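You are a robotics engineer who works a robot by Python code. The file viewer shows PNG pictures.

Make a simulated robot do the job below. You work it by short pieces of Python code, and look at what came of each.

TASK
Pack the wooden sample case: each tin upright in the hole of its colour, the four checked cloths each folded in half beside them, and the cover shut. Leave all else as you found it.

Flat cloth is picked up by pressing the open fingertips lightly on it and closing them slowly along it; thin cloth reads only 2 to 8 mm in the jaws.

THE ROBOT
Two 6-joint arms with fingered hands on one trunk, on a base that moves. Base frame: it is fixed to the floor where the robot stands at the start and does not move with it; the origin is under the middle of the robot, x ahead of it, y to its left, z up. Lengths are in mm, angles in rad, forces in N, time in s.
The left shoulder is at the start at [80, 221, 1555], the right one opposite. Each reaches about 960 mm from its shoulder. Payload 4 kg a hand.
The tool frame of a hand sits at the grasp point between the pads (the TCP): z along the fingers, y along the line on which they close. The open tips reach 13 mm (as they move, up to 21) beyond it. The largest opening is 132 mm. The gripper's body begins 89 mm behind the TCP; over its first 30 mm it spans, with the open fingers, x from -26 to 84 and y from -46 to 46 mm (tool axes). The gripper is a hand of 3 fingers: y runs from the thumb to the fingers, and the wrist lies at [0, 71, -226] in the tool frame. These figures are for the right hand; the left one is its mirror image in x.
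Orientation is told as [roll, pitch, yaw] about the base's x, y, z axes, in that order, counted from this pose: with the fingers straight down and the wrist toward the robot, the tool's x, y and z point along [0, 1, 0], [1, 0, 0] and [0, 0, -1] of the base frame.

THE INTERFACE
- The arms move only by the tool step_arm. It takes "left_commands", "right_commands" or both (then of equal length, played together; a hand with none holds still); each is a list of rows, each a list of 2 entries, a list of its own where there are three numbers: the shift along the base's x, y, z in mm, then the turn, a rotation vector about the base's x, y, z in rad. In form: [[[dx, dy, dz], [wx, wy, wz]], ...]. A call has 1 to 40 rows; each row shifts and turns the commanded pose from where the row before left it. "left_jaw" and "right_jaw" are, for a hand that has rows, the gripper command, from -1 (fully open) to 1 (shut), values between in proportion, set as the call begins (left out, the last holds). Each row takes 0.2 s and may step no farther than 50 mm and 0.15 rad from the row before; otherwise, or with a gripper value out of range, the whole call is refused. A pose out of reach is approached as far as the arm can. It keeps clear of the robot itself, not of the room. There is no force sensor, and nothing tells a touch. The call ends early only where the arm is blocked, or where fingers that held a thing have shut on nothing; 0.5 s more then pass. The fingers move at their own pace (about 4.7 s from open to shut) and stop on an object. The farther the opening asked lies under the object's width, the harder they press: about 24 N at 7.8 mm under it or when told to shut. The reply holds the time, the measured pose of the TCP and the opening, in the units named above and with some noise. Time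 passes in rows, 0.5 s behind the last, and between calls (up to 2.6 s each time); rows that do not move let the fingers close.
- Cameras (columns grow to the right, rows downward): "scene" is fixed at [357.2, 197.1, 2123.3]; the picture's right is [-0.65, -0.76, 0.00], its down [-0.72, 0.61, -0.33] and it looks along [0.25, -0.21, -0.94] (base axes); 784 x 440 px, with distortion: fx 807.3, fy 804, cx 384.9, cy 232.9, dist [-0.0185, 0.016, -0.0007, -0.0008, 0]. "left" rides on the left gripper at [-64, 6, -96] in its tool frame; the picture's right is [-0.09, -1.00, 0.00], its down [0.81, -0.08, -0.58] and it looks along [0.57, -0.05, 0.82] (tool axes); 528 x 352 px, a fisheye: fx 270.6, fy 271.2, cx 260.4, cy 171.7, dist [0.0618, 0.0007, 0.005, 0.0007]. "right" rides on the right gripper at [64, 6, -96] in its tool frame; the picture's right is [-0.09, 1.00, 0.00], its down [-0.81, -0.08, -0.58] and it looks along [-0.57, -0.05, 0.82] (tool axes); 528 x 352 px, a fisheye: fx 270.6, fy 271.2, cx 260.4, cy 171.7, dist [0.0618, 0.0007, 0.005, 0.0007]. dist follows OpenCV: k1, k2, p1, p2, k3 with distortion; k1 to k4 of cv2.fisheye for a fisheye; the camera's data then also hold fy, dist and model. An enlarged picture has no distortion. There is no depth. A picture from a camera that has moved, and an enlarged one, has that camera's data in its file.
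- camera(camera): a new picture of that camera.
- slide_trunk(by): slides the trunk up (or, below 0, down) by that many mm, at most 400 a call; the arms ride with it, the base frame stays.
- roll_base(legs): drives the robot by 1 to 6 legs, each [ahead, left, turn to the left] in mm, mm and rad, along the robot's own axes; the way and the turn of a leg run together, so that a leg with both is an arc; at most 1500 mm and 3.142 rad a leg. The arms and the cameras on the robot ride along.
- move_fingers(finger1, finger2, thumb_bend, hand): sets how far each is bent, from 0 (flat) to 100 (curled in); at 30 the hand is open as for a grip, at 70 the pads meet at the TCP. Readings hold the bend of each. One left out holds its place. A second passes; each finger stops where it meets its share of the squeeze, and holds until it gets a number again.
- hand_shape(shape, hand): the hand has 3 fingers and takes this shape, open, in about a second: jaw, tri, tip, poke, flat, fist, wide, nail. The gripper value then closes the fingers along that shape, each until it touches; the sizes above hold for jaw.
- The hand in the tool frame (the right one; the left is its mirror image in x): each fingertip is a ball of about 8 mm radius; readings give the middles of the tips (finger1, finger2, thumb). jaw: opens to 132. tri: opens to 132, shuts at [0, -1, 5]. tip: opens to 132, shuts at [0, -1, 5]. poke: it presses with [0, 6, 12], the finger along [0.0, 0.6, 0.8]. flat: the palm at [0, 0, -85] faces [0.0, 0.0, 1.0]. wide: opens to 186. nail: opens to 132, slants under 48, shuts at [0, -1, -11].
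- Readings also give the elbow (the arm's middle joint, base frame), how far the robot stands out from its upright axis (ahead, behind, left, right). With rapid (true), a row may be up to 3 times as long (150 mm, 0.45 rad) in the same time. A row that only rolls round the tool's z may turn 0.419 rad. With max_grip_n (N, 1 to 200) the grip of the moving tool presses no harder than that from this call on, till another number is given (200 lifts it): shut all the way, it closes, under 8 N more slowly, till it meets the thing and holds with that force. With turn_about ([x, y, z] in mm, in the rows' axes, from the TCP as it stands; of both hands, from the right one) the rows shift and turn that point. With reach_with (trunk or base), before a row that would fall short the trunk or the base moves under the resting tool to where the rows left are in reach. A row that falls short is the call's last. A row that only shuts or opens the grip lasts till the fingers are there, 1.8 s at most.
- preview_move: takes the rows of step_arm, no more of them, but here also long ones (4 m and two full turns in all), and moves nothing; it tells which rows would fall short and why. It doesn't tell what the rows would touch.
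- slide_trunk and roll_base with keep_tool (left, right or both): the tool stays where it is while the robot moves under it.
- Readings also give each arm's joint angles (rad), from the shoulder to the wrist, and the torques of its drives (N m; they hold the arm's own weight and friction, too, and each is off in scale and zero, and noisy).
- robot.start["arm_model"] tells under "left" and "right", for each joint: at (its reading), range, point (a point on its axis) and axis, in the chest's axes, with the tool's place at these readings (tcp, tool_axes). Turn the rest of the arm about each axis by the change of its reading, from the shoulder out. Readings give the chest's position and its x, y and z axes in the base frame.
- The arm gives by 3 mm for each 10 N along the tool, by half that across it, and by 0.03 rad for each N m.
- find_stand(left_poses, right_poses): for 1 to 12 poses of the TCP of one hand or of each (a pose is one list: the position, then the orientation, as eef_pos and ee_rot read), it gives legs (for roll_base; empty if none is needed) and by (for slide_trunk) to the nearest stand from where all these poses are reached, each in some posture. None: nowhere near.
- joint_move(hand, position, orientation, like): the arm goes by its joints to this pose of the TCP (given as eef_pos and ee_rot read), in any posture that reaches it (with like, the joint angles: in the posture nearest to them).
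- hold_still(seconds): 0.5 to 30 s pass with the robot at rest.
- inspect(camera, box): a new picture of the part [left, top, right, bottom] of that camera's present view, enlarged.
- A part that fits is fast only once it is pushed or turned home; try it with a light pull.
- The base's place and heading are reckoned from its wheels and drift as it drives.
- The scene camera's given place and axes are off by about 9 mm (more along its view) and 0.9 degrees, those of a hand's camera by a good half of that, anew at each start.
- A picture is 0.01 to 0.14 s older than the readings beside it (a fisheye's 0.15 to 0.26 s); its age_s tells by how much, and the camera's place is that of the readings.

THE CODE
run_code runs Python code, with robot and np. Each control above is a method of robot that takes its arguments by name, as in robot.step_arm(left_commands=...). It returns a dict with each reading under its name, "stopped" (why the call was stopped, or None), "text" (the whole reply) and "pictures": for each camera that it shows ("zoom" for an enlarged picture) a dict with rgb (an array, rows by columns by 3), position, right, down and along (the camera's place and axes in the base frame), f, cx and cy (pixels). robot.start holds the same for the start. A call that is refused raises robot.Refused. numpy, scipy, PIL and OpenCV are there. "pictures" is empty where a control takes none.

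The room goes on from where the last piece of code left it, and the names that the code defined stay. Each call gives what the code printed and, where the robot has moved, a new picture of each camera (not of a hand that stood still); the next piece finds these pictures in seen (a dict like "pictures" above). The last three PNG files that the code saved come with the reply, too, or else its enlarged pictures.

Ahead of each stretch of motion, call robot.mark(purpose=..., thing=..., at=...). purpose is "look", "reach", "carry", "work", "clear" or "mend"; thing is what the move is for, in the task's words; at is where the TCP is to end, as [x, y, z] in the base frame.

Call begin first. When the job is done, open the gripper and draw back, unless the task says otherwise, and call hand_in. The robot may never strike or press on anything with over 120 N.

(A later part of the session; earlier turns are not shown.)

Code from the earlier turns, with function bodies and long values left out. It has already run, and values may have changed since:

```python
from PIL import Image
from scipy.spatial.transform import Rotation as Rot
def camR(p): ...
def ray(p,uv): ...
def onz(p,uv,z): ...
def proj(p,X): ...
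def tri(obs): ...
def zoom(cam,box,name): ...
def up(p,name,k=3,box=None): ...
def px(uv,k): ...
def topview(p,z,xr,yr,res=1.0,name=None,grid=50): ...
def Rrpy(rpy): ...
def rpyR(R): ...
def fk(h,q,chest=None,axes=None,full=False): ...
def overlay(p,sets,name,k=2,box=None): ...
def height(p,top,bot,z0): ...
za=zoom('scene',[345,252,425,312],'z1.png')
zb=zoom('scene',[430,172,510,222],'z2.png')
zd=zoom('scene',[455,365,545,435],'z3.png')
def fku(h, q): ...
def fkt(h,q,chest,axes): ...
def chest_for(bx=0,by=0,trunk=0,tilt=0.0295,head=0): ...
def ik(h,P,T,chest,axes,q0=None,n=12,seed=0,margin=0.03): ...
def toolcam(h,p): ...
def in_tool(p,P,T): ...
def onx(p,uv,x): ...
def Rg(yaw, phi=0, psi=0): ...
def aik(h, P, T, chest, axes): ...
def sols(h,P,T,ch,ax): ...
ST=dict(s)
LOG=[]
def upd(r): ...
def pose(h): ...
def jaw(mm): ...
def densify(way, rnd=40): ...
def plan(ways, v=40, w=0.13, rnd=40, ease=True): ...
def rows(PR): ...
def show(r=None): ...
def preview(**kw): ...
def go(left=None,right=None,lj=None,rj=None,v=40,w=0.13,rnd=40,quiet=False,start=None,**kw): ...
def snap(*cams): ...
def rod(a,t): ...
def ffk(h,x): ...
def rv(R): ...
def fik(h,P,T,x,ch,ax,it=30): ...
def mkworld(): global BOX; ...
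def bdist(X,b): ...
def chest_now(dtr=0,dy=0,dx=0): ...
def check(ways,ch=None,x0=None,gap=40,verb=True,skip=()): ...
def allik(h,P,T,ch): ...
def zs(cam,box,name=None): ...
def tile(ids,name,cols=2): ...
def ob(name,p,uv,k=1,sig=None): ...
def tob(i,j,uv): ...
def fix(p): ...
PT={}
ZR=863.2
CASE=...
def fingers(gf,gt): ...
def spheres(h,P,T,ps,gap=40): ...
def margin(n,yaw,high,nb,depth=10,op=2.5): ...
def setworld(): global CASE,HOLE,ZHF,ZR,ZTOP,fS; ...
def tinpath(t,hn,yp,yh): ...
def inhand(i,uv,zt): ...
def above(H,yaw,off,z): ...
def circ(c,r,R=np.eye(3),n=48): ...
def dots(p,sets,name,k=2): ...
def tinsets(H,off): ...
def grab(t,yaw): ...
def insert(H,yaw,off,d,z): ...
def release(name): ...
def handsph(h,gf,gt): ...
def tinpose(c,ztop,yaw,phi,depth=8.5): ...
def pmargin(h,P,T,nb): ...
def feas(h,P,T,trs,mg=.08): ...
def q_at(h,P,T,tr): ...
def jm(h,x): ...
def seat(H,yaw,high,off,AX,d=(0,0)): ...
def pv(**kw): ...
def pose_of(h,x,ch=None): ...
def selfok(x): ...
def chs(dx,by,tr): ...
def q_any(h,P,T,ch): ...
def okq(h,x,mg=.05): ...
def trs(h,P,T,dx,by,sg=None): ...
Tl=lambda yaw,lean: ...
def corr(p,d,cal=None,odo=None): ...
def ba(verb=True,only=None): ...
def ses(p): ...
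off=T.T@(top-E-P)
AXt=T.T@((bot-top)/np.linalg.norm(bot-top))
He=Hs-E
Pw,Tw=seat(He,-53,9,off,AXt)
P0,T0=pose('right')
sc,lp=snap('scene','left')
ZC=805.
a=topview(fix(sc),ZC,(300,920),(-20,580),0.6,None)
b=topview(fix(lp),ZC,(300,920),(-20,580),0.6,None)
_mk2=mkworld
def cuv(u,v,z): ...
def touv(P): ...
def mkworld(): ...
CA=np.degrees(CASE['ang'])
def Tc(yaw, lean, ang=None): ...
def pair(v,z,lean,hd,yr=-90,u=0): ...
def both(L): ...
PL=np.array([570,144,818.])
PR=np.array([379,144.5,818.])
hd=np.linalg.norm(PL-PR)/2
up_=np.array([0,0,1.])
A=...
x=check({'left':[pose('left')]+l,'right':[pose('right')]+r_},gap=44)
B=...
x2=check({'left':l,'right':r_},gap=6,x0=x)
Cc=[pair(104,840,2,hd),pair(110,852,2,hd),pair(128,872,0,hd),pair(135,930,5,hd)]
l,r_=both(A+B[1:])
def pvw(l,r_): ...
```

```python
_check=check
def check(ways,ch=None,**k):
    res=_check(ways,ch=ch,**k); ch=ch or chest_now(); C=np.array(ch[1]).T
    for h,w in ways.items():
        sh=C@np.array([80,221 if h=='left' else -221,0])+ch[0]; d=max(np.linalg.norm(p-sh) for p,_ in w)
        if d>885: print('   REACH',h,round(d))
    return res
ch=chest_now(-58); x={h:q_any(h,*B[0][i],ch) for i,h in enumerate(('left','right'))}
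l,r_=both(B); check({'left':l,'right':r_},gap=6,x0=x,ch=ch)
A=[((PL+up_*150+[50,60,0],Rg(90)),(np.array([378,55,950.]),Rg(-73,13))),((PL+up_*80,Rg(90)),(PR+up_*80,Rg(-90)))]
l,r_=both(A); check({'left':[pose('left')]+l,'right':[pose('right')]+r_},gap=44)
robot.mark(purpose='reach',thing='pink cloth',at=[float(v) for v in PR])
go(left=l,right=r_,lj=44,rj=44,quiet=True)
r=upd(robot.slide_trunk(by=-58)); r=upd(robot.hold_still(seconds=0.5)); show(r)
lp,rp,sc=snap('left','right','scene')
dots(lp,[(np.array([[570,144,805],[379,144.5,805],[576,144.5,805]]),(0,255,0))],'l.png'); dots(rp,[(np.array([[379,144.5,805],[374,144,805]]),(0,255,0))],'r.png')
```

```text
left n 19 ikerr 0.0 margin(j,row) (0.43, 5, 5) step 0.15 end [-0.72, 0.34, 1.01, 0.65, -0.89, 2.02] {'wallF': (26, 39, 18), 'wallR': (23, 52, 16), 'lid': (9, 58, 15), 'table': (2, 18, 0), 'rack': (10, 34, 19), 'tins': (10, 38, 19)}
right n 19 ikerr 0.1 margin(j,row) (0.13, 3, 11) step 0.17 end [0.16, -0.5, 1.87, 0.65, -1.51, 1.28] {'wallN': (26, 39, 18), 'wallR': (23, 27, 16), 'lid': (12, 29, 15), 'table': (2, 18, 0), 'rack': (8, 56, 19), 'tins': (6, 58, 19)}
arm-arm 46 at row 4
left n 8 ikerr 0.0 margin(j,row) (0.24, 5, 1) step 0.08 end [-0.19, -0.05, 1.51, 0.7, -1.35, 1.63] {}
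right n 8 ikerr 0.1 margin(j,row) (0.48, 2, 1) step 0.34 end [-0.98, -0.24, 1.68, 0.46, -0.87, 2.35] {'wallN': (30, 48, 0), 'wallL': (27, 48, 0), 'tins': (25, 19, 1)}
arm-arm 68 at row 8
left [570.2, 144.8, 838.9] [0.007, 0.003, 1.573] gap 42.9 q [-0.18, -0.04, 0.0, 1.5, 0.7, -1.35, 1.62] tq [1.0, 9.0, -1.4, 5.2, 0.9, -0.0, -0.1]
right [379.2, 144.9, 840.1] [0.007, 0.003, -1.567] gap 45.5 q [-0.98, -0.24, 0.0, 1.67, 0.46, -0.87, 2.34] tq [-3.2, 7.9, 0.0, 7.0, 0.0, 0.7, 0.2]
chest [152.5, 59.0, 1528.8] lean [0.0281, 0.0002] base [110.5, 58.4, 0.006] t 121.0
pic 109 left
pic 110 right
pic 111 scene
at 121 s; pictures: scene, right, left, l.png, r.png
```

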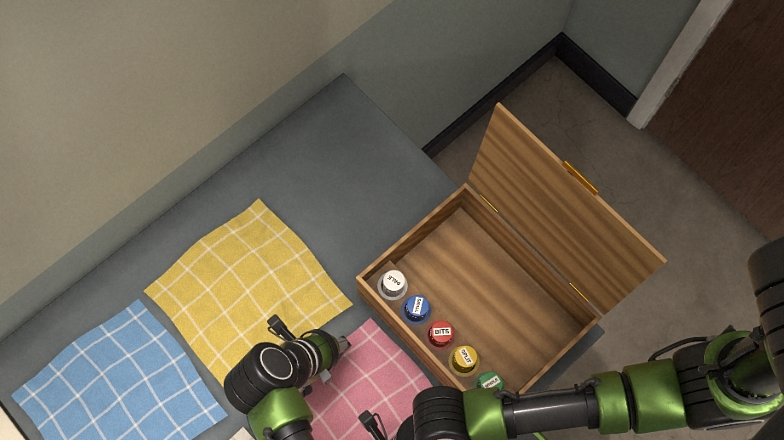

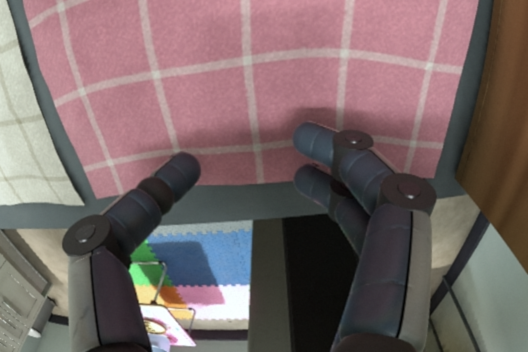

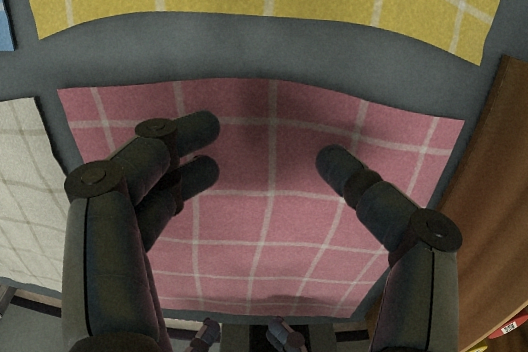

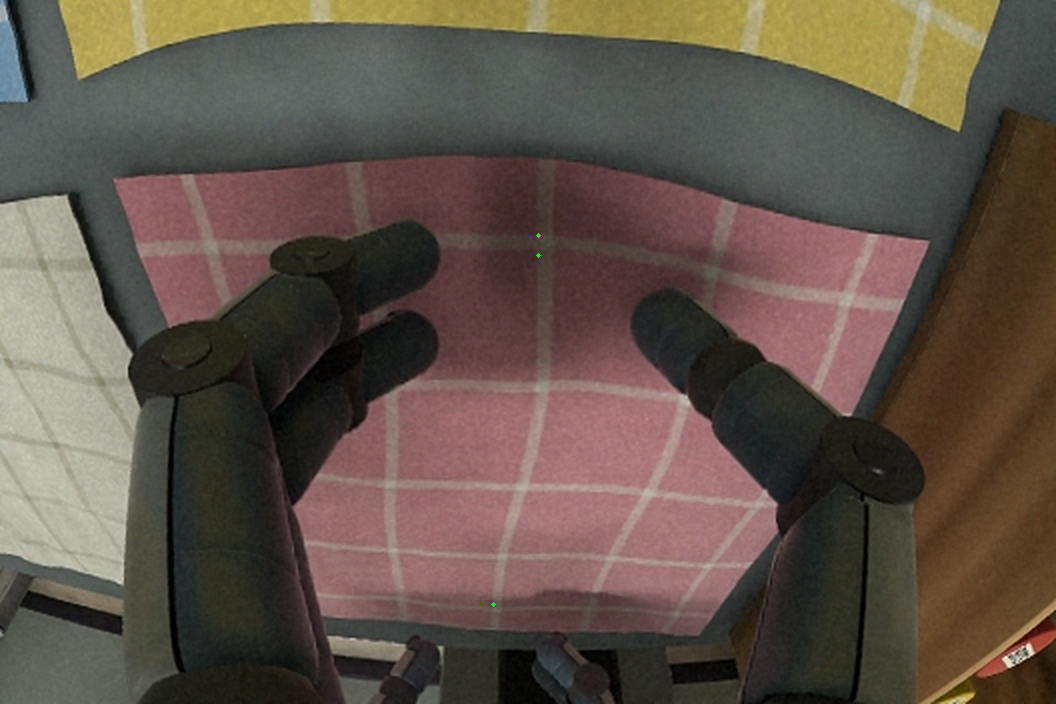

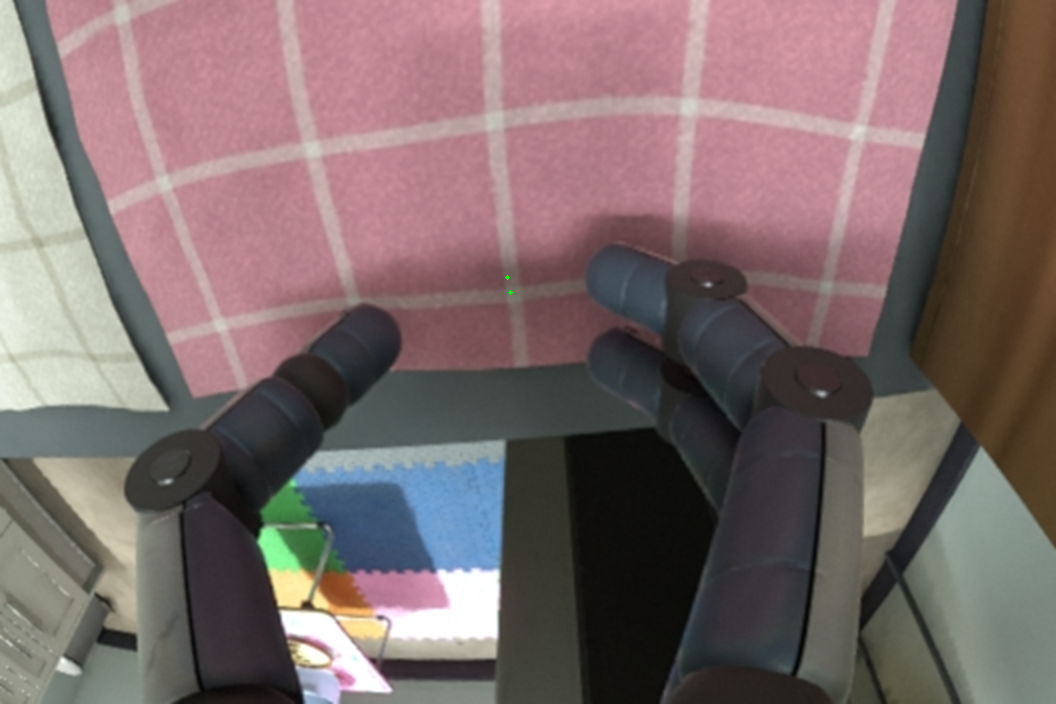

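```python
PL=np.array([570,142.7,817.5]);PR=np.array([379,143.5,817.5])
go(left=[(PL+up_*7,Rg(90))],right=[(PR+up_*7,Rg(-90))],v=8)
go(left=[(PL,Rg(90))],right=[(PR,Rg(-90))],v=2.5); print(ST['left_fingertips'],ST['right_fingertips'])
zs('left',[150,70,400,250],'z1.png');zs('right',[140,90,390,270],'z2.png');
```

```text
left [569.3, 142.7, 824.4] [0.002, -0.003, 1.566] gap 42.9 q [-0.19, -0.03, 0.0, 1.45, 0.7, -1.31, 1.59] tq [-0.1, 9.4, -1.7, 5.0, 0.8, -0.0, -0.2]
right [378.9, 143.5, 824.5] [0.002, 0.0, -1.574] gap 45.5 q [-0.97, -0.22, 0.0, 1.62, 0.48, -0.83, 2.32] tq [-1.9, 7.2, 1.2, 8.4, 0.0, 0.9, 0.1]
chest [152.4, 58.9, 1528.8] lean [0.0281, 0.0002] base [110.5, 58.4, 0.006] t 122.0
 err left [-0.7  0.  -0.1] [0.003, 0.002, -0.005] rows 3
 err right [-0.1  0.   0. ] [-0.0, -0.002, -0.003] rows 3
left [570.0, 142.7, 817.2] [-0.002, 0.004, 1.574] gap 42.9 q [-0.19, -0.03, 0.0, 1.42, 0.71, -1.29, 1.58] tq [-0.0, 9.6, -1.1, 5.0, 0.8, 0.1, -0.2]
right [378.4, 142.8, 817.3] [-0.007, -0.003, -1.574] gap 45.5 q [-0.97, -0.22, 0.0, 1.59, 0.49, -0.82, 2.3] tq [-1.8, 6.8, 0.4, 5.8, 0.1, 0.8, 0.1]
chest [152.3, 59.0, 1528.8] lean [0.028, 0.0002] base [110.5, 58.4, 0.006] t 123.3
 err left [ 0.   0.  -0.3] [-0.004, -0.002, 0.003] rows 4
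 err right [-0.6 -0.7 -0.2] [-0.003, 0.007, -0.003] rows 4
[[-11.9, 30.2, 4.5], [12.8, 29.9, 5.0], [0.1, -31.1, 3.6]] [[11.8, 28.7, 4.9], [-13.0, 29.8, 5.2], [-0.3, -31.5, 4.5]]
zoom 112 left [150, 70, 400, 250] (528, 528, 3) 514.7
zoom 113 right [140, 90, 390, 270] (528, 528, 3) 517.4
at 123 s; pictures: scene, right, left, z1.png, z2.png
```

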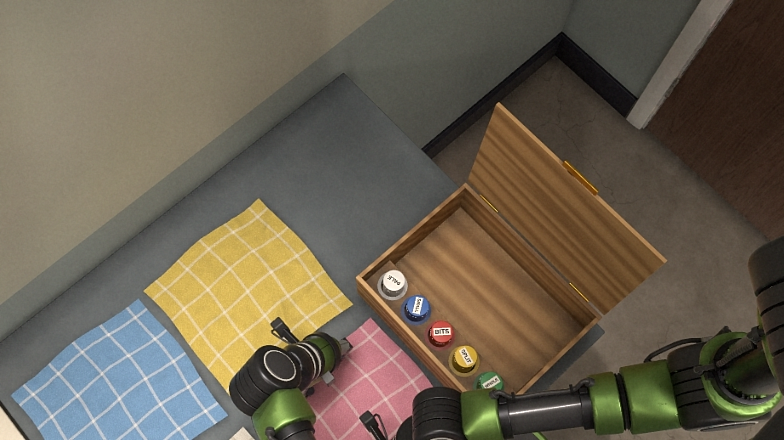

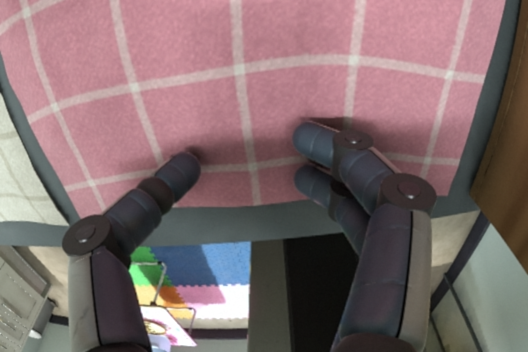

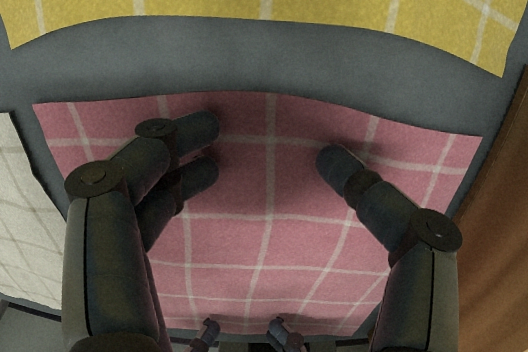

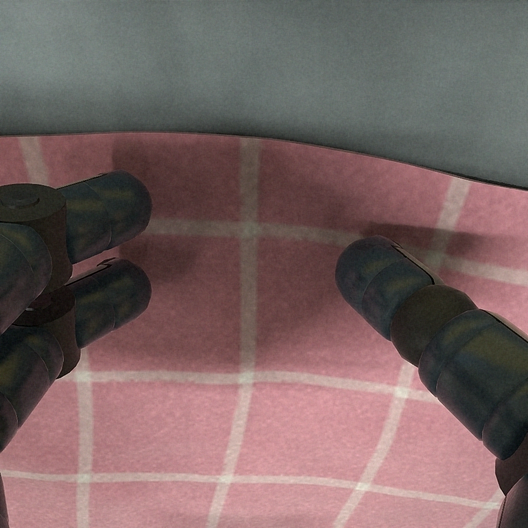

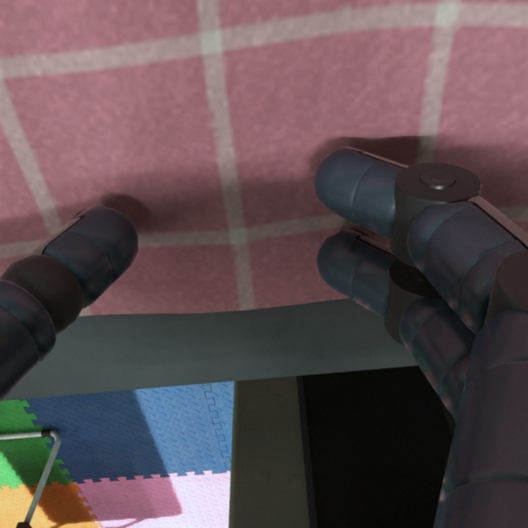

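```python
def nudge(dl,dr,n=2,**k):
    a={}
    if dl is not None: a['left_commands']=[[[float(v)/n for v in dl],[0,0,0]]]*n
    if dr is not None: a['right_commands']=[[[float(v)/n for v in dr],[0,0,0]]]*n
    r=upd(robot.step_arm(**a,**k)); show(r); print(ST['left_fingertips'],ST['right_fingertips']); return r
nudge([0,0,-3],[0,0,-3]);
```

```text
left [570.4, 142.4, 815.3] [-0.004, 0.002, 1.574] gap 43.0 q [-0.19, -0.03, 0.0, 1.41, 0.71, -1.28, 1.57] tq [0.6, 8.9, -1.5, 4.6, 0.8, 0.1, -0.1]
right [378.4, 143.2, 815.0] [-0.007, 0.0, -1.573] gap 44.1 q [-0.97, -0.22, 0.0, 1.58, 0.5, -0.82, 2.29] tq [-1.9, 6.9, 0.1, 7.0, -0.1, 0.7, -0.0]
chest [151.9, 58.9, 1528.9] lean [0.0277, 0.0002] base [110.5, 58.4, 0.006] t 124.2
[[-11.9, 30.2, 4.5], [12.8, 29.9, 5.0], [0.1, -31.1, 3.6]] [[11.7, 29.9, 4.8], [-13.0, 29.8, 5.2], [-0.3, -31.5, 4.5]]
at 124 s; pictures: scene
```

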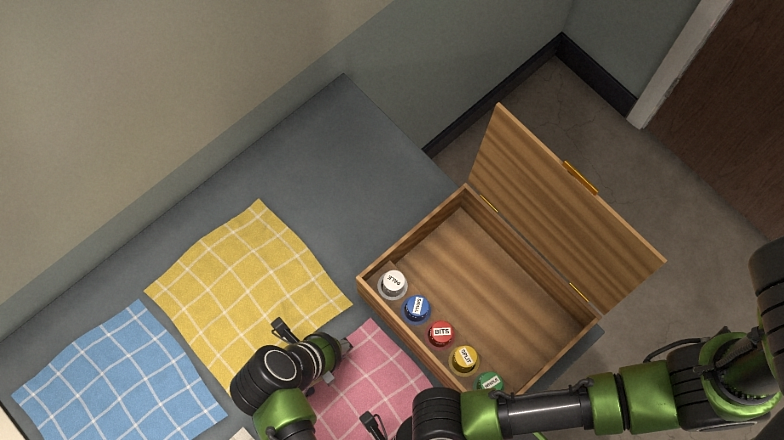

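```python
robot.mark(purpose='work',thing='pink cloth',at=[379,143,815])
Z=[[0,0,0],[0,0,0]]
R_=[[[0,0,-1],[0,0,0]]]+[Z]*9
r=upd(robot.step_arm(left_commands=R_,right_commands=R_,left_jaw=1,right_jaw=1,max_grip_n=7)); show(r); print(ST['left_fingertips'],ST['right_fingertips'])
zs('left',[150,70,400,250],'z1.png');zs('right',[140,90,390,270],'z2.png');
```

```text
left [570.3, 142.6, 815.0] [-0.004, 0.002, 1.574] gap 0.3 q [-0.19, -0.03, 0.0, 1.41, 0.71, -1.28, 1.57] tq [0.7, 8.1, -1.7, 4.5, 0.9, -0.0, -0.1]
right [379.1, 142.6, 814.3] [-0.007, 0.0, -1.573] gap 10.3 q [-0.96, -0.21, 0.0, 1.58, 0.5, -0.82, 2.28] tq [-3.3, 7.2, 0.4, 5.7, 0.2, 0.5, 0.2]
chest [151.9, 58.6, 1528.9] lean [0.0277, 0.0] base [110.5, 58.4, 0.006] t 126.9
[[-12.6, 21.5, 4.9], [11.2, 7.0, 4.8], [-0.4, -1.8, 3.1]] [[12.6, 11.5, 4.3], [-11.7, 21.9, 4.6], [-0.5, -3.4, 0.8]]
zoom 114 left [150, 70, 400, 250] (528, 528, 3) 514.7
zoom 115 right [140, 90, 390, 270] (528, 528, 3) 517.4
at 127 s; pictures: scene, right, left, z1.png, z2.png
```

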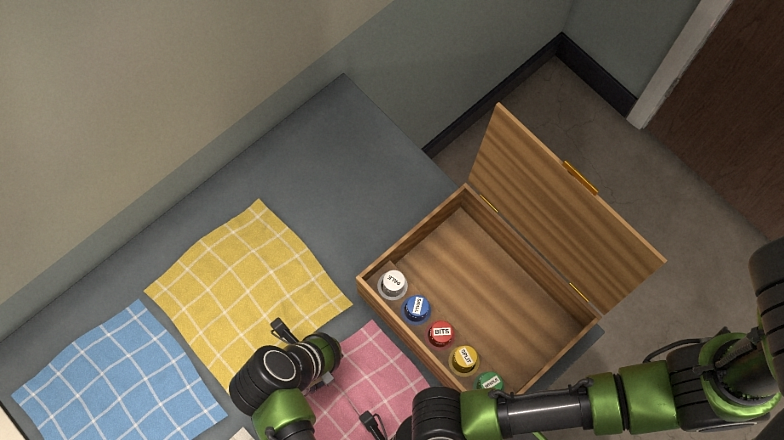

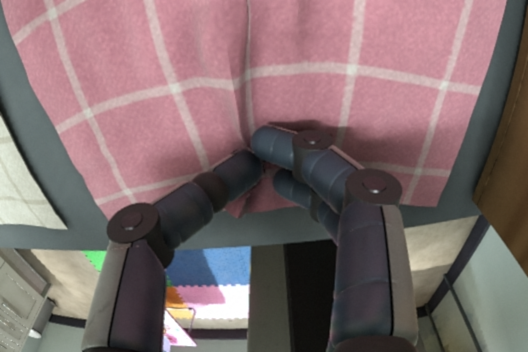

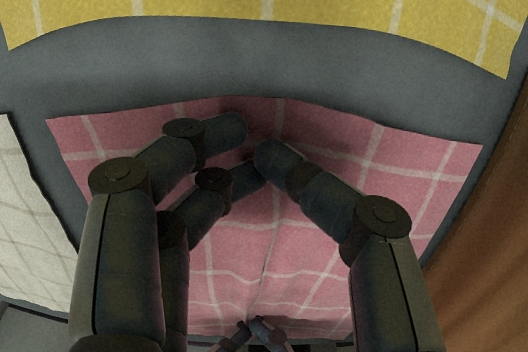

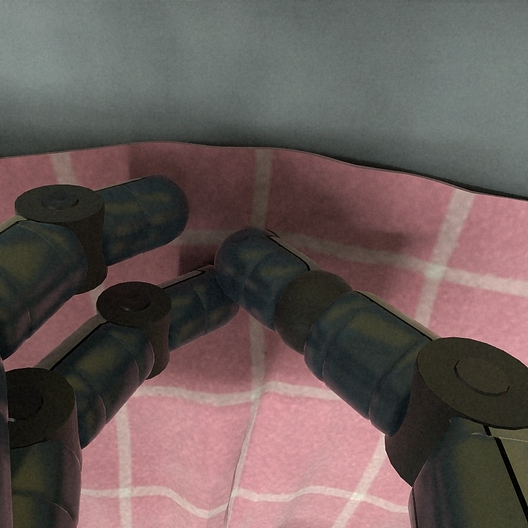

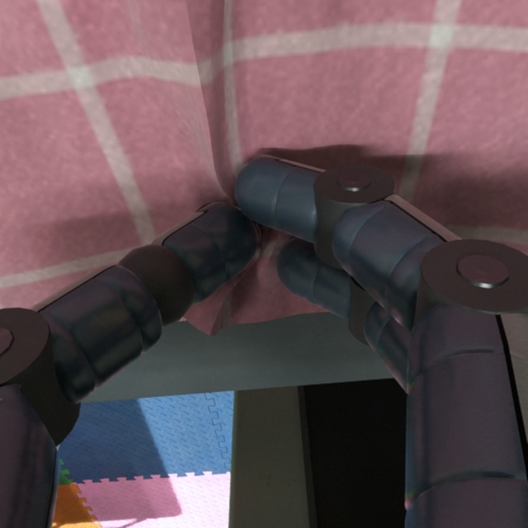

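```python
r=upd(robot.step_arm(left_commands=[Z]*6,right_commands=[Z]*6,left_jaw=1,right_jaw=1,max_grip_n=200)); show(r); print(ST['left_fingertips'],ST['right_fingertips'],ST['left_bend'],ST['right_bend'])
zs('left',[180,90,360,240],'z1.png');zs('right',[160,100,340,250],'z2.png');
```

```text
left [570.2, 142.8, 813.7] [-0.002, 0.003, 1.572] gap 0.0 q [-0.19, -0.02, 0.0, 1.41, 0.72, -1.28, 1.57] tq [1.1, 9.0, -1.5, 5.3, 0.8, 0.1, -0.2]
right [379.0, 143.2, 813.7] [-0.007, 0.002, -1.573] gap 5.5 q [-0.96, -0.21, 0.0, 1.57, 0.5, -0.81, 2.28] tq [-3.4, 5.8, 0.1, 7.5, 0.0, 0.5, 0.3]
chest [152.5, 59.0, 1528.8] lean [0.0281, 0.0003] base [110.5, 58.4, 0.006] t 128.8
[[-11.6, 7.9, 3.3], [12.7, 3.4, 3.5], [0.0, 4.0, 1.4]] [[12.1, 9.7, 4.5], [-12.2, 13.8, 2.8], [0.4, 1.1, 1.3]] [71.0, 72.0, 70.0] [70.0, 67.0, 73.0]
zoom 116 left [180, 90, 360, 240] (528, 528, 3) 749.3
zoom 117 right [160, 100, 340, 250] (528, 528, 3) 750.7
at 129 s; pictures: scene, z1.png, z2.png
```

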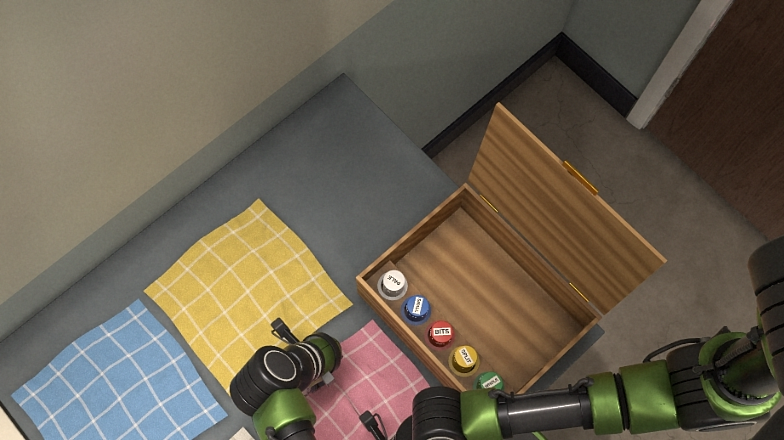

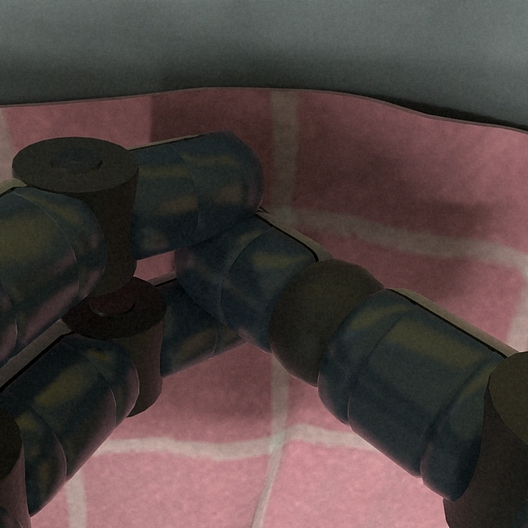

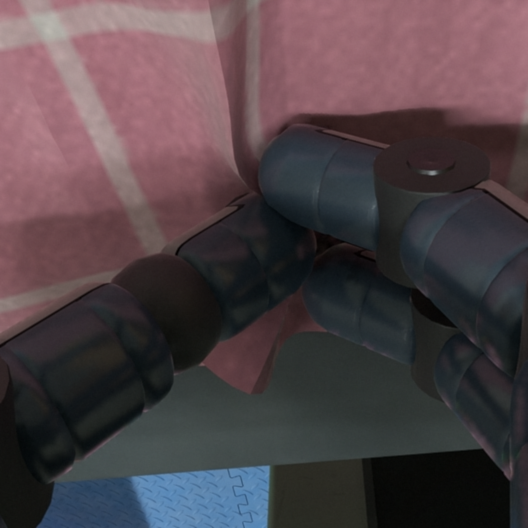

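```python
robot.mark(purpose='mend',thing='pink cloth',at=[379,143,812])
r=upd(robot.step_arm(left_commands=[Z]*10,right_commands=[Z]*10,left_jaw=jaw(56),right_jaw=jaw(56))); show(r); print(ST['left_fingertips'],ST['right_fingertips'],ST['left_bend'],ST['right_bend'])
zs('left',[130,70,420,270],'z1.png');zs('right',[110,80,400,280],'z2.png');
```

```text
left [570.3, 143.3, 814.9] [-0.005, -0.002, 1.574] gap 57.9 q [-0.19, -0.03, 0.0, 1.41, 0.71, -1.28, 1.57] tq [1.0, 8.5, -1.5, 4.0, 0.9, -0.1, -0.1]
right [379.1, 144.4, 815.1] [-0.007, 0.0, -1.573] gap 56.9 q [-0.97, -0.21, 0.0, 1.58, 0.5, -0.82, 2.29] tq [-2.8, 5.4, -0.3, 4.6, -0.3, 0.2, 0.1]
chest [151.7, 59.4, 1528.8] lean [0.0276, 0.0005] base [110.5, 58.5, 0.006] t 133.2
[[-12.3, 38.9, 5.0], [12.4, 36.4, 5.5], [-0.9, -37.2, 3.9]] [[11.9, 37.8, 5.0], [-11.8, 36.4, 4.1], [-0.5, -36.9, 3.6]] [51.0, 53.0, 53.0] [52.0, 53.0, 53.0]
zoom 118 left [130, 70, 420, 270] (528, 528, 3) 433.6
zoom 119 right [110, 80, 400, 280] (528, 528, 3) 432.0
at 133 s; pictures: scene, right, left, z1.png, z2.png
```

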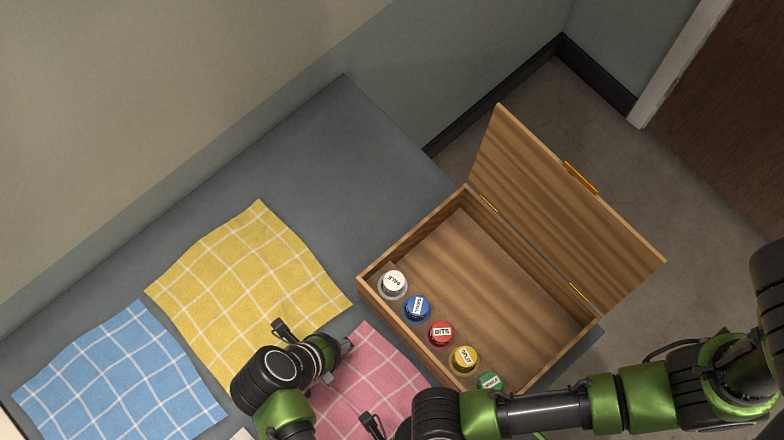

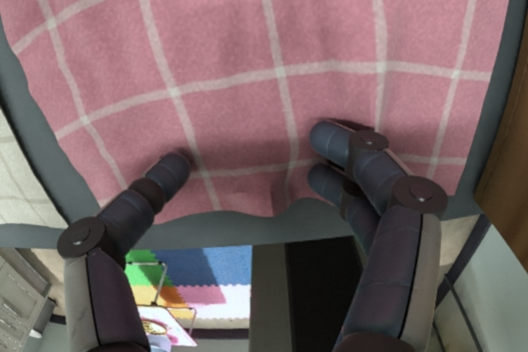

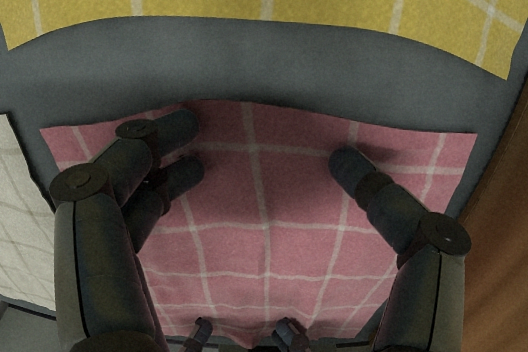

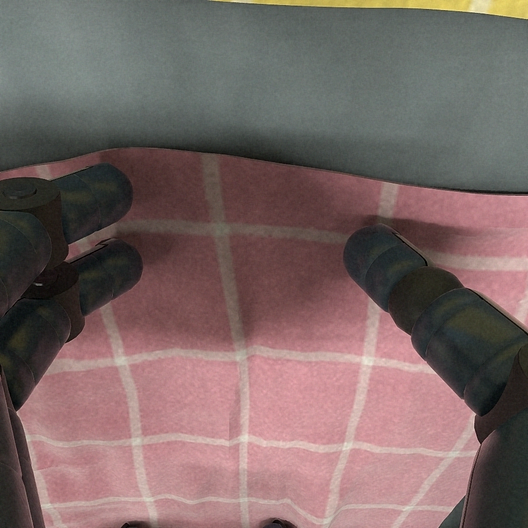

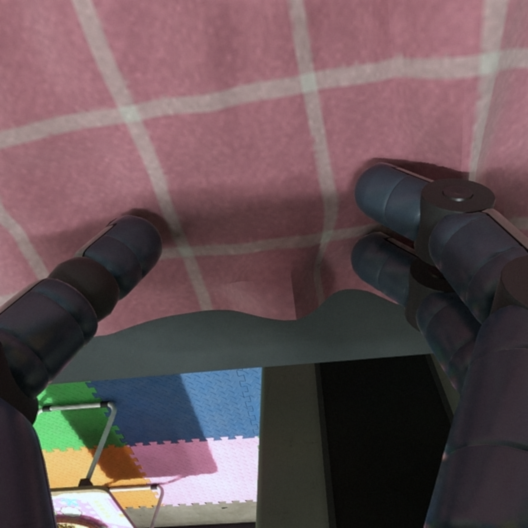

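```python
lp,rp=snap('left','right')
ZC=804.
a=topview(fix(lp),ZC,(320,620),(0,300),0.5,None); b=topview(fix(rp),ZC,(320,620),(0,300),0.5,None)
Image.fromarray(np.hstack([a,b])).save('t1.png')
print(onz(fix(LOG[118]),(220,230),ZC),onz(fix(LOG[118]),(240,355),ZC),onz(fix(LOG[119]),(325,238),ZC),onz(fix(LOG[119]),(310,82),ZC))
print('edges near',onz(fix(rp),(57,135),ZC),onz(fix(rp),(490,77),ZC),onz(fix(rp),(465,162),ZC),'far',onz(fix(lp),(40,129),ZC),onz(fix(lp),(477,134),ZC))
```

```text
pic 120 left
pic 121 right
[569.63 150.67 804.  ] [518.69 139.27 804.  ] [374.22 123.87 804.  ] [422.67 126.88 804.  ]
edges near [405.85 250.   804.  ] [421.07  19.39 804.  ] [369.02  18.3  804.  ] far [573.01 266.8  804.  ] [593.09  31.46 804.  ]
at 133 s; pictures: t1.png
```

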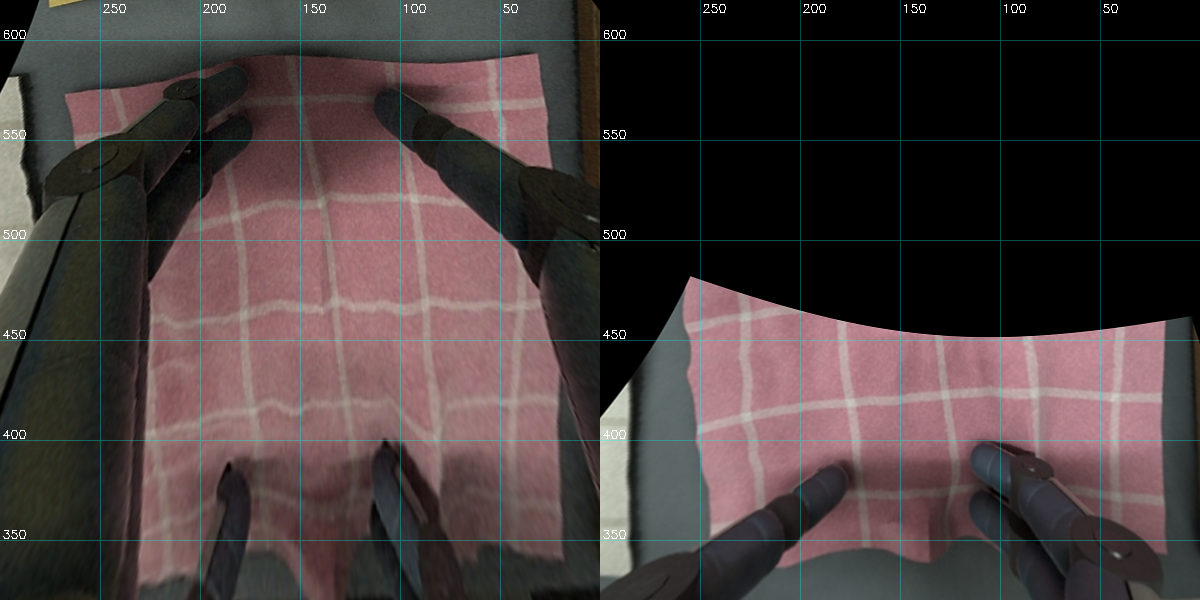

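```python
PL=np.array([565,149.,811.7]);PR=np.array([378,124.5,811.7]); TL=Rg(100,0,-1.3);TR=Rg(-85,0,-1.3)
st={h:(np.array([*pose(h)[0][:2],813.3]),pose(h)[1]) for h in('left','right')}
l=[(st['left'][0]+up_*16,st['left'][1]),(PL+up_*17,TL),(PL+up_*9,TL)]; r_=[(st['right'][0]+up_*16,st['right'][1]),(PR+up_*17,TR),(PR+up_*9,TR)]
go(left=l,right=r_,v=10,rnd=6,start=st)
go(left=[(PL,TL)],right=[(PR,TR)],v=3); print(ST['left_fingertips'],ST['right_fingertips'])
zs('left',[130,70,420,270],'z1.png');zs('right',[110,80,400,280],'z2.png');
```

```text
left [564.6, 148.9, 821.1] [0.005, -0.019, 1.745] gap 55.8 q [-0.19, -0.07, 0.0, 1.48, 0.68, -1.2, 1.74] tq [0.7, 8.9, -1.7, 5.2, 0.7, 0.1, 0.0]
right [377.8, 123.4, 821.0] [0.0, -0.021, -1.48] gap 56.3 q [-0.93, -0.25, 0.0, 1.63, 0.53, -0.91, 2.17] tq [-2.0, 7.2, 0.1, 6.9, 0.0, 0.6, 0.0]
chest [152.4, 59.0, 1528.8] lean [0.0281, 0.0002] base [110.5, 58.4, 0.006] t 134.9
 err left [-0.4 -0.1  0.4] [-0.005, 0.004, -0.0] rows 6
 err right [-0.2 -1.1  0.3] [0.002, 0.0, 0.004] rows 6
left [565.2, 147.3, 814.9] [-0.002, -0.014, 1.744] gap 54.6 q [-0.2, -0.07, 0.0, 1.45, 0.69, -1.18, 1.72] tq [1.5, 7.2, -1.7, 2.9, 0.1, 0.4, -0.3]
right [377.3, 124.8, 814.8] [0.0, -0.016, -1.485] gap 55.2 q [-0.92, -0.24, 0.0, 1.6, 0.55, -0.88, 2.15] tq [-2.9, 4.0, 1.1, 4.5, -0.5, 0.6, -0.0]
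chest [150.2, 58.4, 1529.0] lean [0.0266, -0.0002] base [110.4, 58.4, 0.006] t 136.6
 err left [ 0.2 -1.7  3.2] [-0.008, -0.003, -0.001] rows 5
 err right [-0.7  0.3  3.1] [0.007, 0.001, -0.001] rows 5
[[-11.9, 35.7, 4.7], [11.6, 35.9, 5.7], [-0.3, -35.7, 3.4]] [[11.6, 35.7, 4.2], [-11.8, 36.4, 4.1], [-0.4, -35.7, 3.7]]
zoom 122 left [130, 70, 420, 270] (528, 528, 3) 433.6
zoom 123 right [110, 80, 400, 280] (528, 528, 3) 432.0
at 137 s; pictures: scene, right, left, z1.png, z2.png
```

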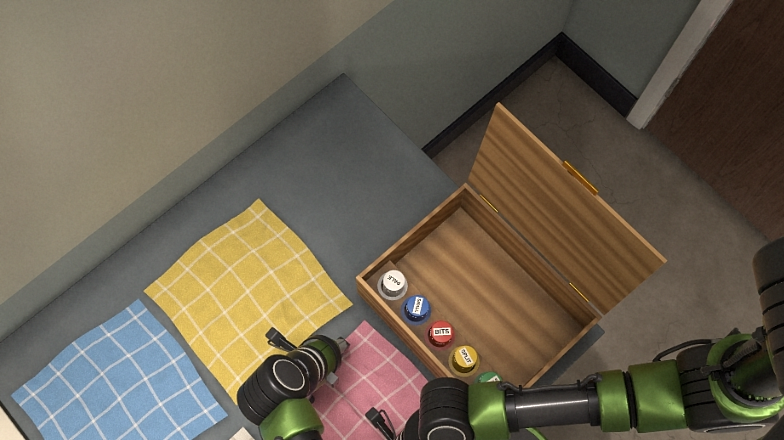

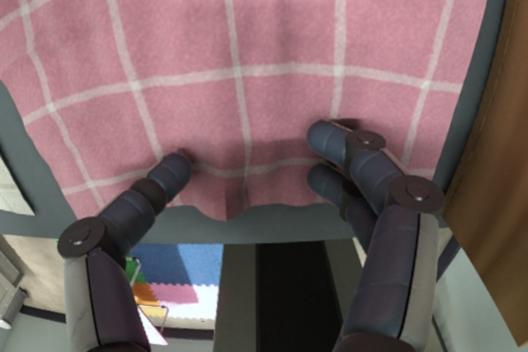

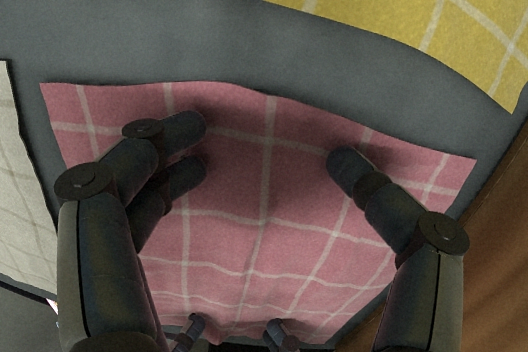

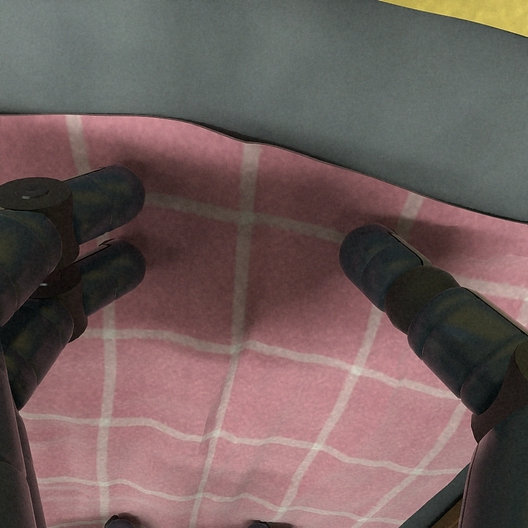

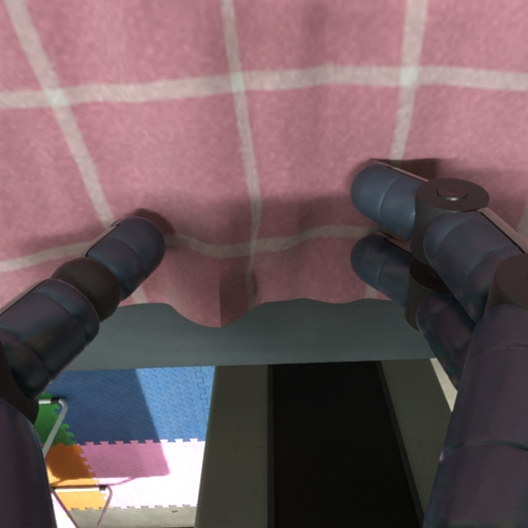

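```python
robot.mark(purpose='work',thing='pink cloth',at=[378,124,815])
r=upd(robot.step_arm(left_commands=[Z]*4,right_commands=[Z]*4,left_jaw=jaw(26),right_jaw=jaw(26))); show(r); print(ST['left_fingertips'],ST['right_fingertips'])
zs('left',[130,70,420,270],'z1.png');zs('right',[110,80,400,280],'z2.png');
```

```text
left [565.0, 148.3, 813.2] [-0.002, -0.023, 1.747] gap 12.7 q [-0.2, -0.07, 0.0, 1.45, 0.68, -1.17, 1.73] tq [1.3, 7.5, -1.8, 3.9, 0.7, -0.0, -0.2]
right [377.8, 125.1, 813.4] [0.0, -0.024, -1.489] gap 11.2 q [-0.93, -0.24, 0.0, 1.6, 0.54, -0.88, 2.17] tq [-2.3, 4.2, 0.3, 5.7, -0.3, 0.6, 0.0]
chest [151.2, 59.0, 1528.9] lean [0.0273, 0.0003] base [110.4, 58.4, 0.006] t 138.9
[[-12.1, 10.2, 4.2], [12.1, 10.4, 3.4], [0.0, -12.1, 1.6]] [[12.6, 10.0, 4.3], [-12.7, 9.8, 4.5], [-0.6, -11.8, 3.4]]
zoom 124 left [130, 70, 420, 270] (528, 528, 3) 433.6
zoom 125 right [110, 80, 400, 280] (528, 528, 3) 432.0
at 139 s; pictures: scene, right, left, z1.png, z2.png
```

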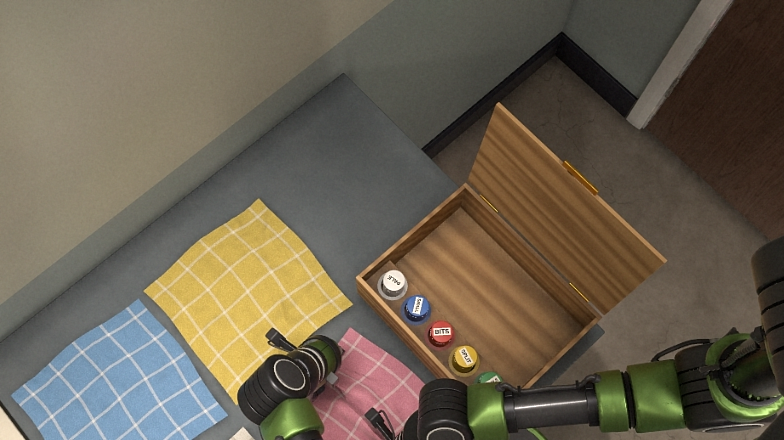

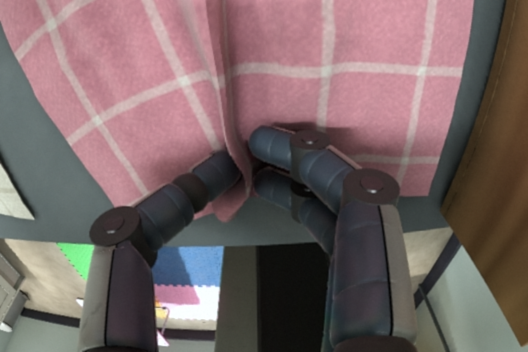

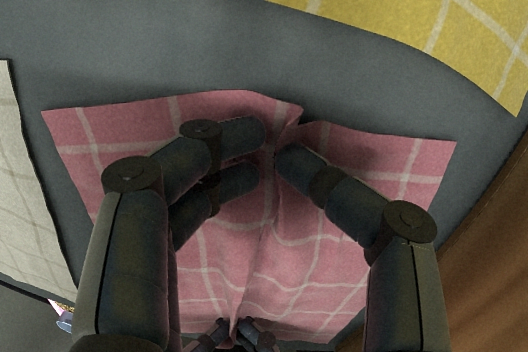

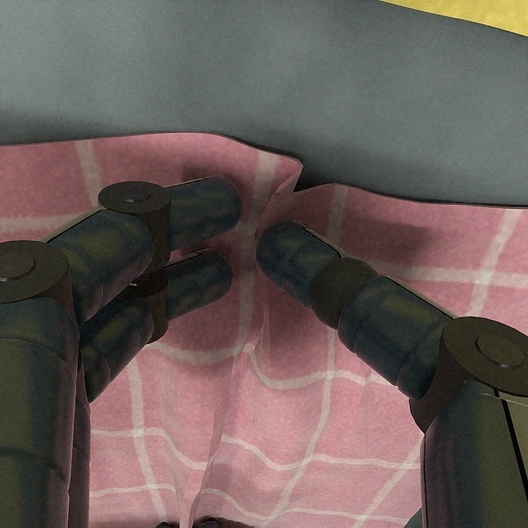

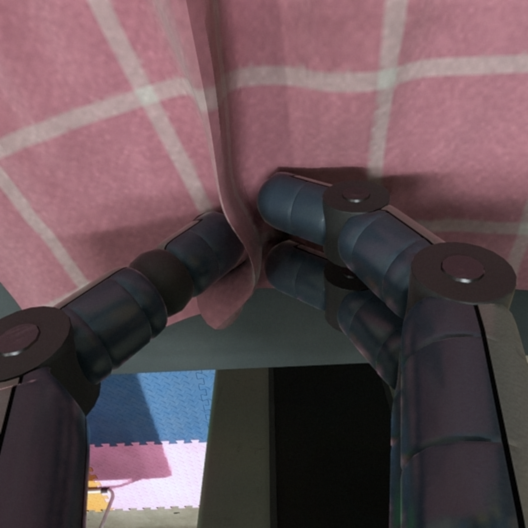

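```python
z=zs('left',[215,95,335,215]); up(z,'z1.png',2); z=zs('scene',[290,320,420,440]); up(z,'z2.png',2)
```

```text
zoom 126 left [215, 95, 335, 215] (528, 528, 3) 1146.1
zoom 127 scene [290, 320, 420, 440] (443, 784, 3) 2964.3
at 139 s; pictures: z1.png, z2.png
```

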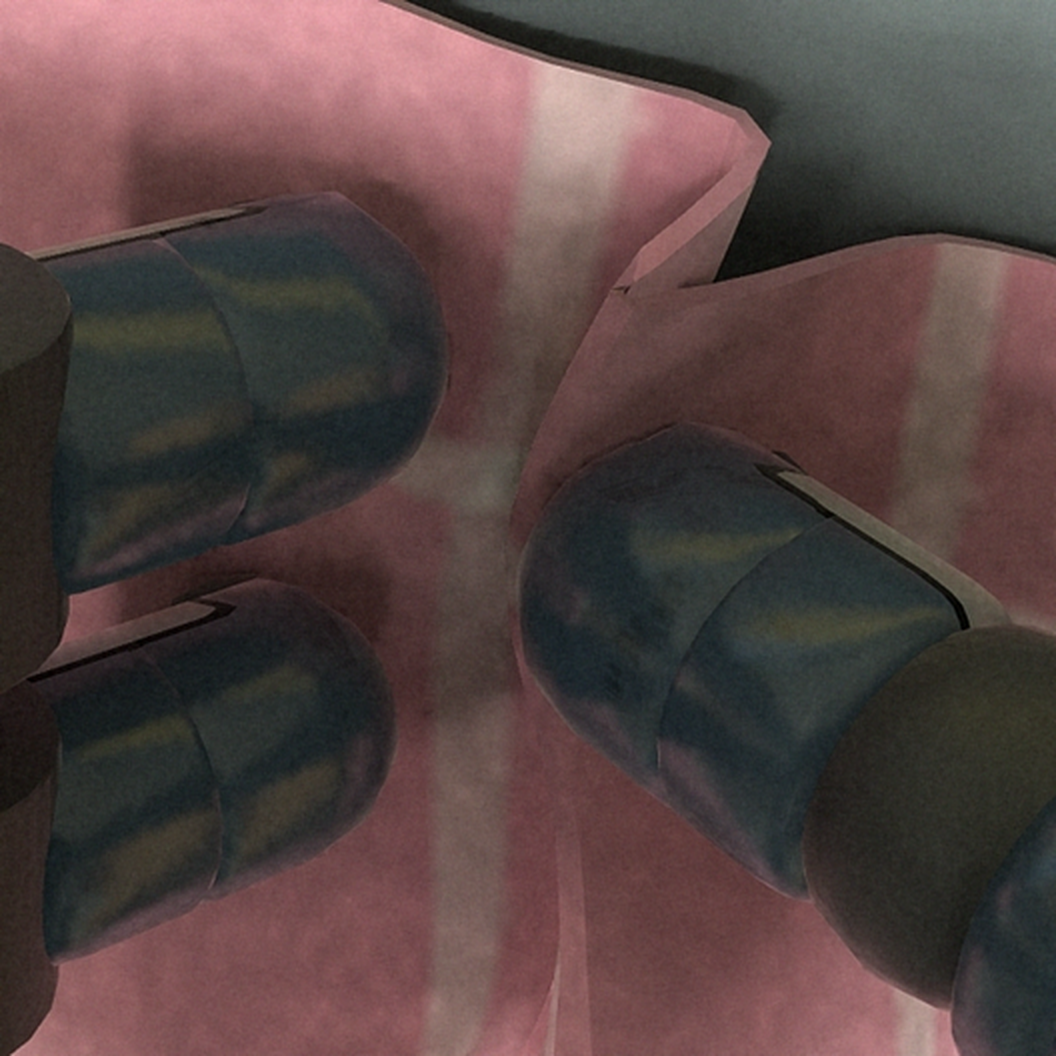

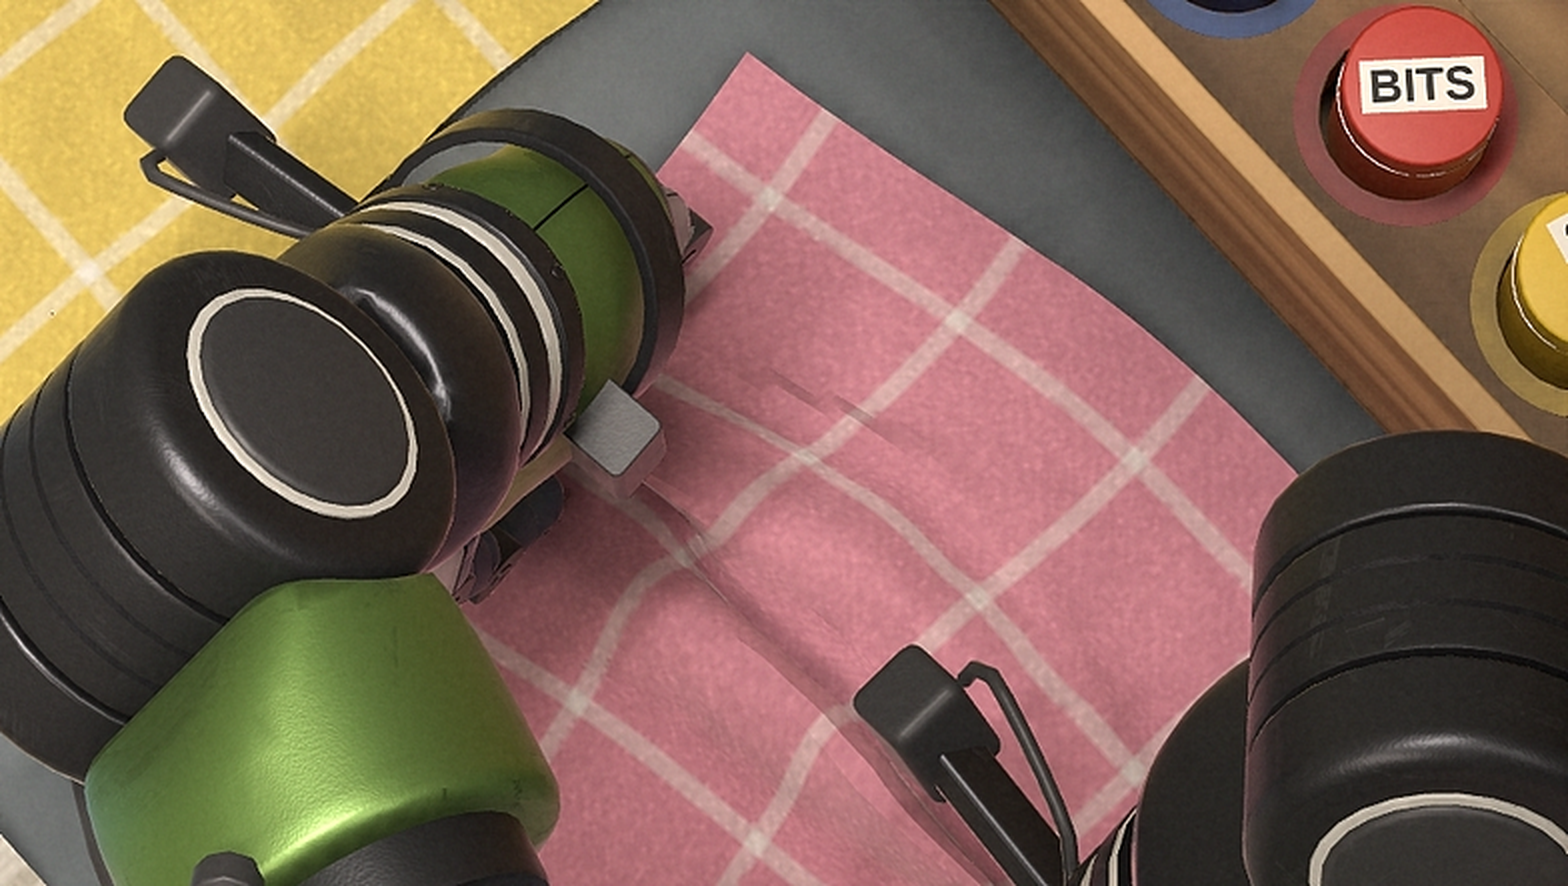

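```python
robot.mark(purpose='mend',thing='pink cloth',at=[378,124,814])
r=upd(robot.step_arm(left_commands=[Z]*8,right_commands=[Z]*8,left_jaw=jaw(52),right_jaw=jaw(52))); show(r); print(ST['left_fingertips'],ST['right_fingertips'])
lp,rp=snap('left','right')
a=topview(fix(lp),ZC,(320,620),(0,300),0.5,None); b=topview(fix(rp),ZC,(320,620),(0,300),0.5,None)
Image.fromarray(np.hstack([a,b])).save('t1.png')
zs('left',[130,70,420,270],'z1.png');zs('right',[110,80,400,280],'z2.png');
```

```text
left [565.1, 148.9, 814.0] [-0.003, -0.028, 1.749] gap 32.2 q [-0.2, -0.07, 0.0, 1.45, 0.67, -1.17, 1.73] tq [-0.5, 7.2, -1.4, 2.9, 1.2, 0.1, -0.2]
right [378.0, 124.5, 815.2] [0.002, -0.019, -1.489] gap 52.9 q [-0.93, -0.24, 0.0, 1.6, 0.54, -0.89, 2.16] tq [-2.6, 3.6, -0.4, 5.1, 0.2, 0.7, 0.1]
chest [150.7, 58.5, 1528.9] lean [0.0269, -0.0001] base [110.5, 58.4, 0.006] t 141.7
[[-11.6, 29.4, 4.5], [11.8, 25.5, 5.3], [0.3, -17.7, 2.8]] [[11.8, 33.2, 4.6], [-11.8, 36.0, 5.7], [0.3, -35.2, 3.1]]
pic 128 left
pic 129 right
zoom 130 left [130, 70, 420, 270] (528, 528, 3) 433.6
zoom 131 right [110, 80, 400, 280] (528, 528, 3) 432.0
at 142 s; pictures: scene, right, left, t1.png, z1.png, z2.png
```

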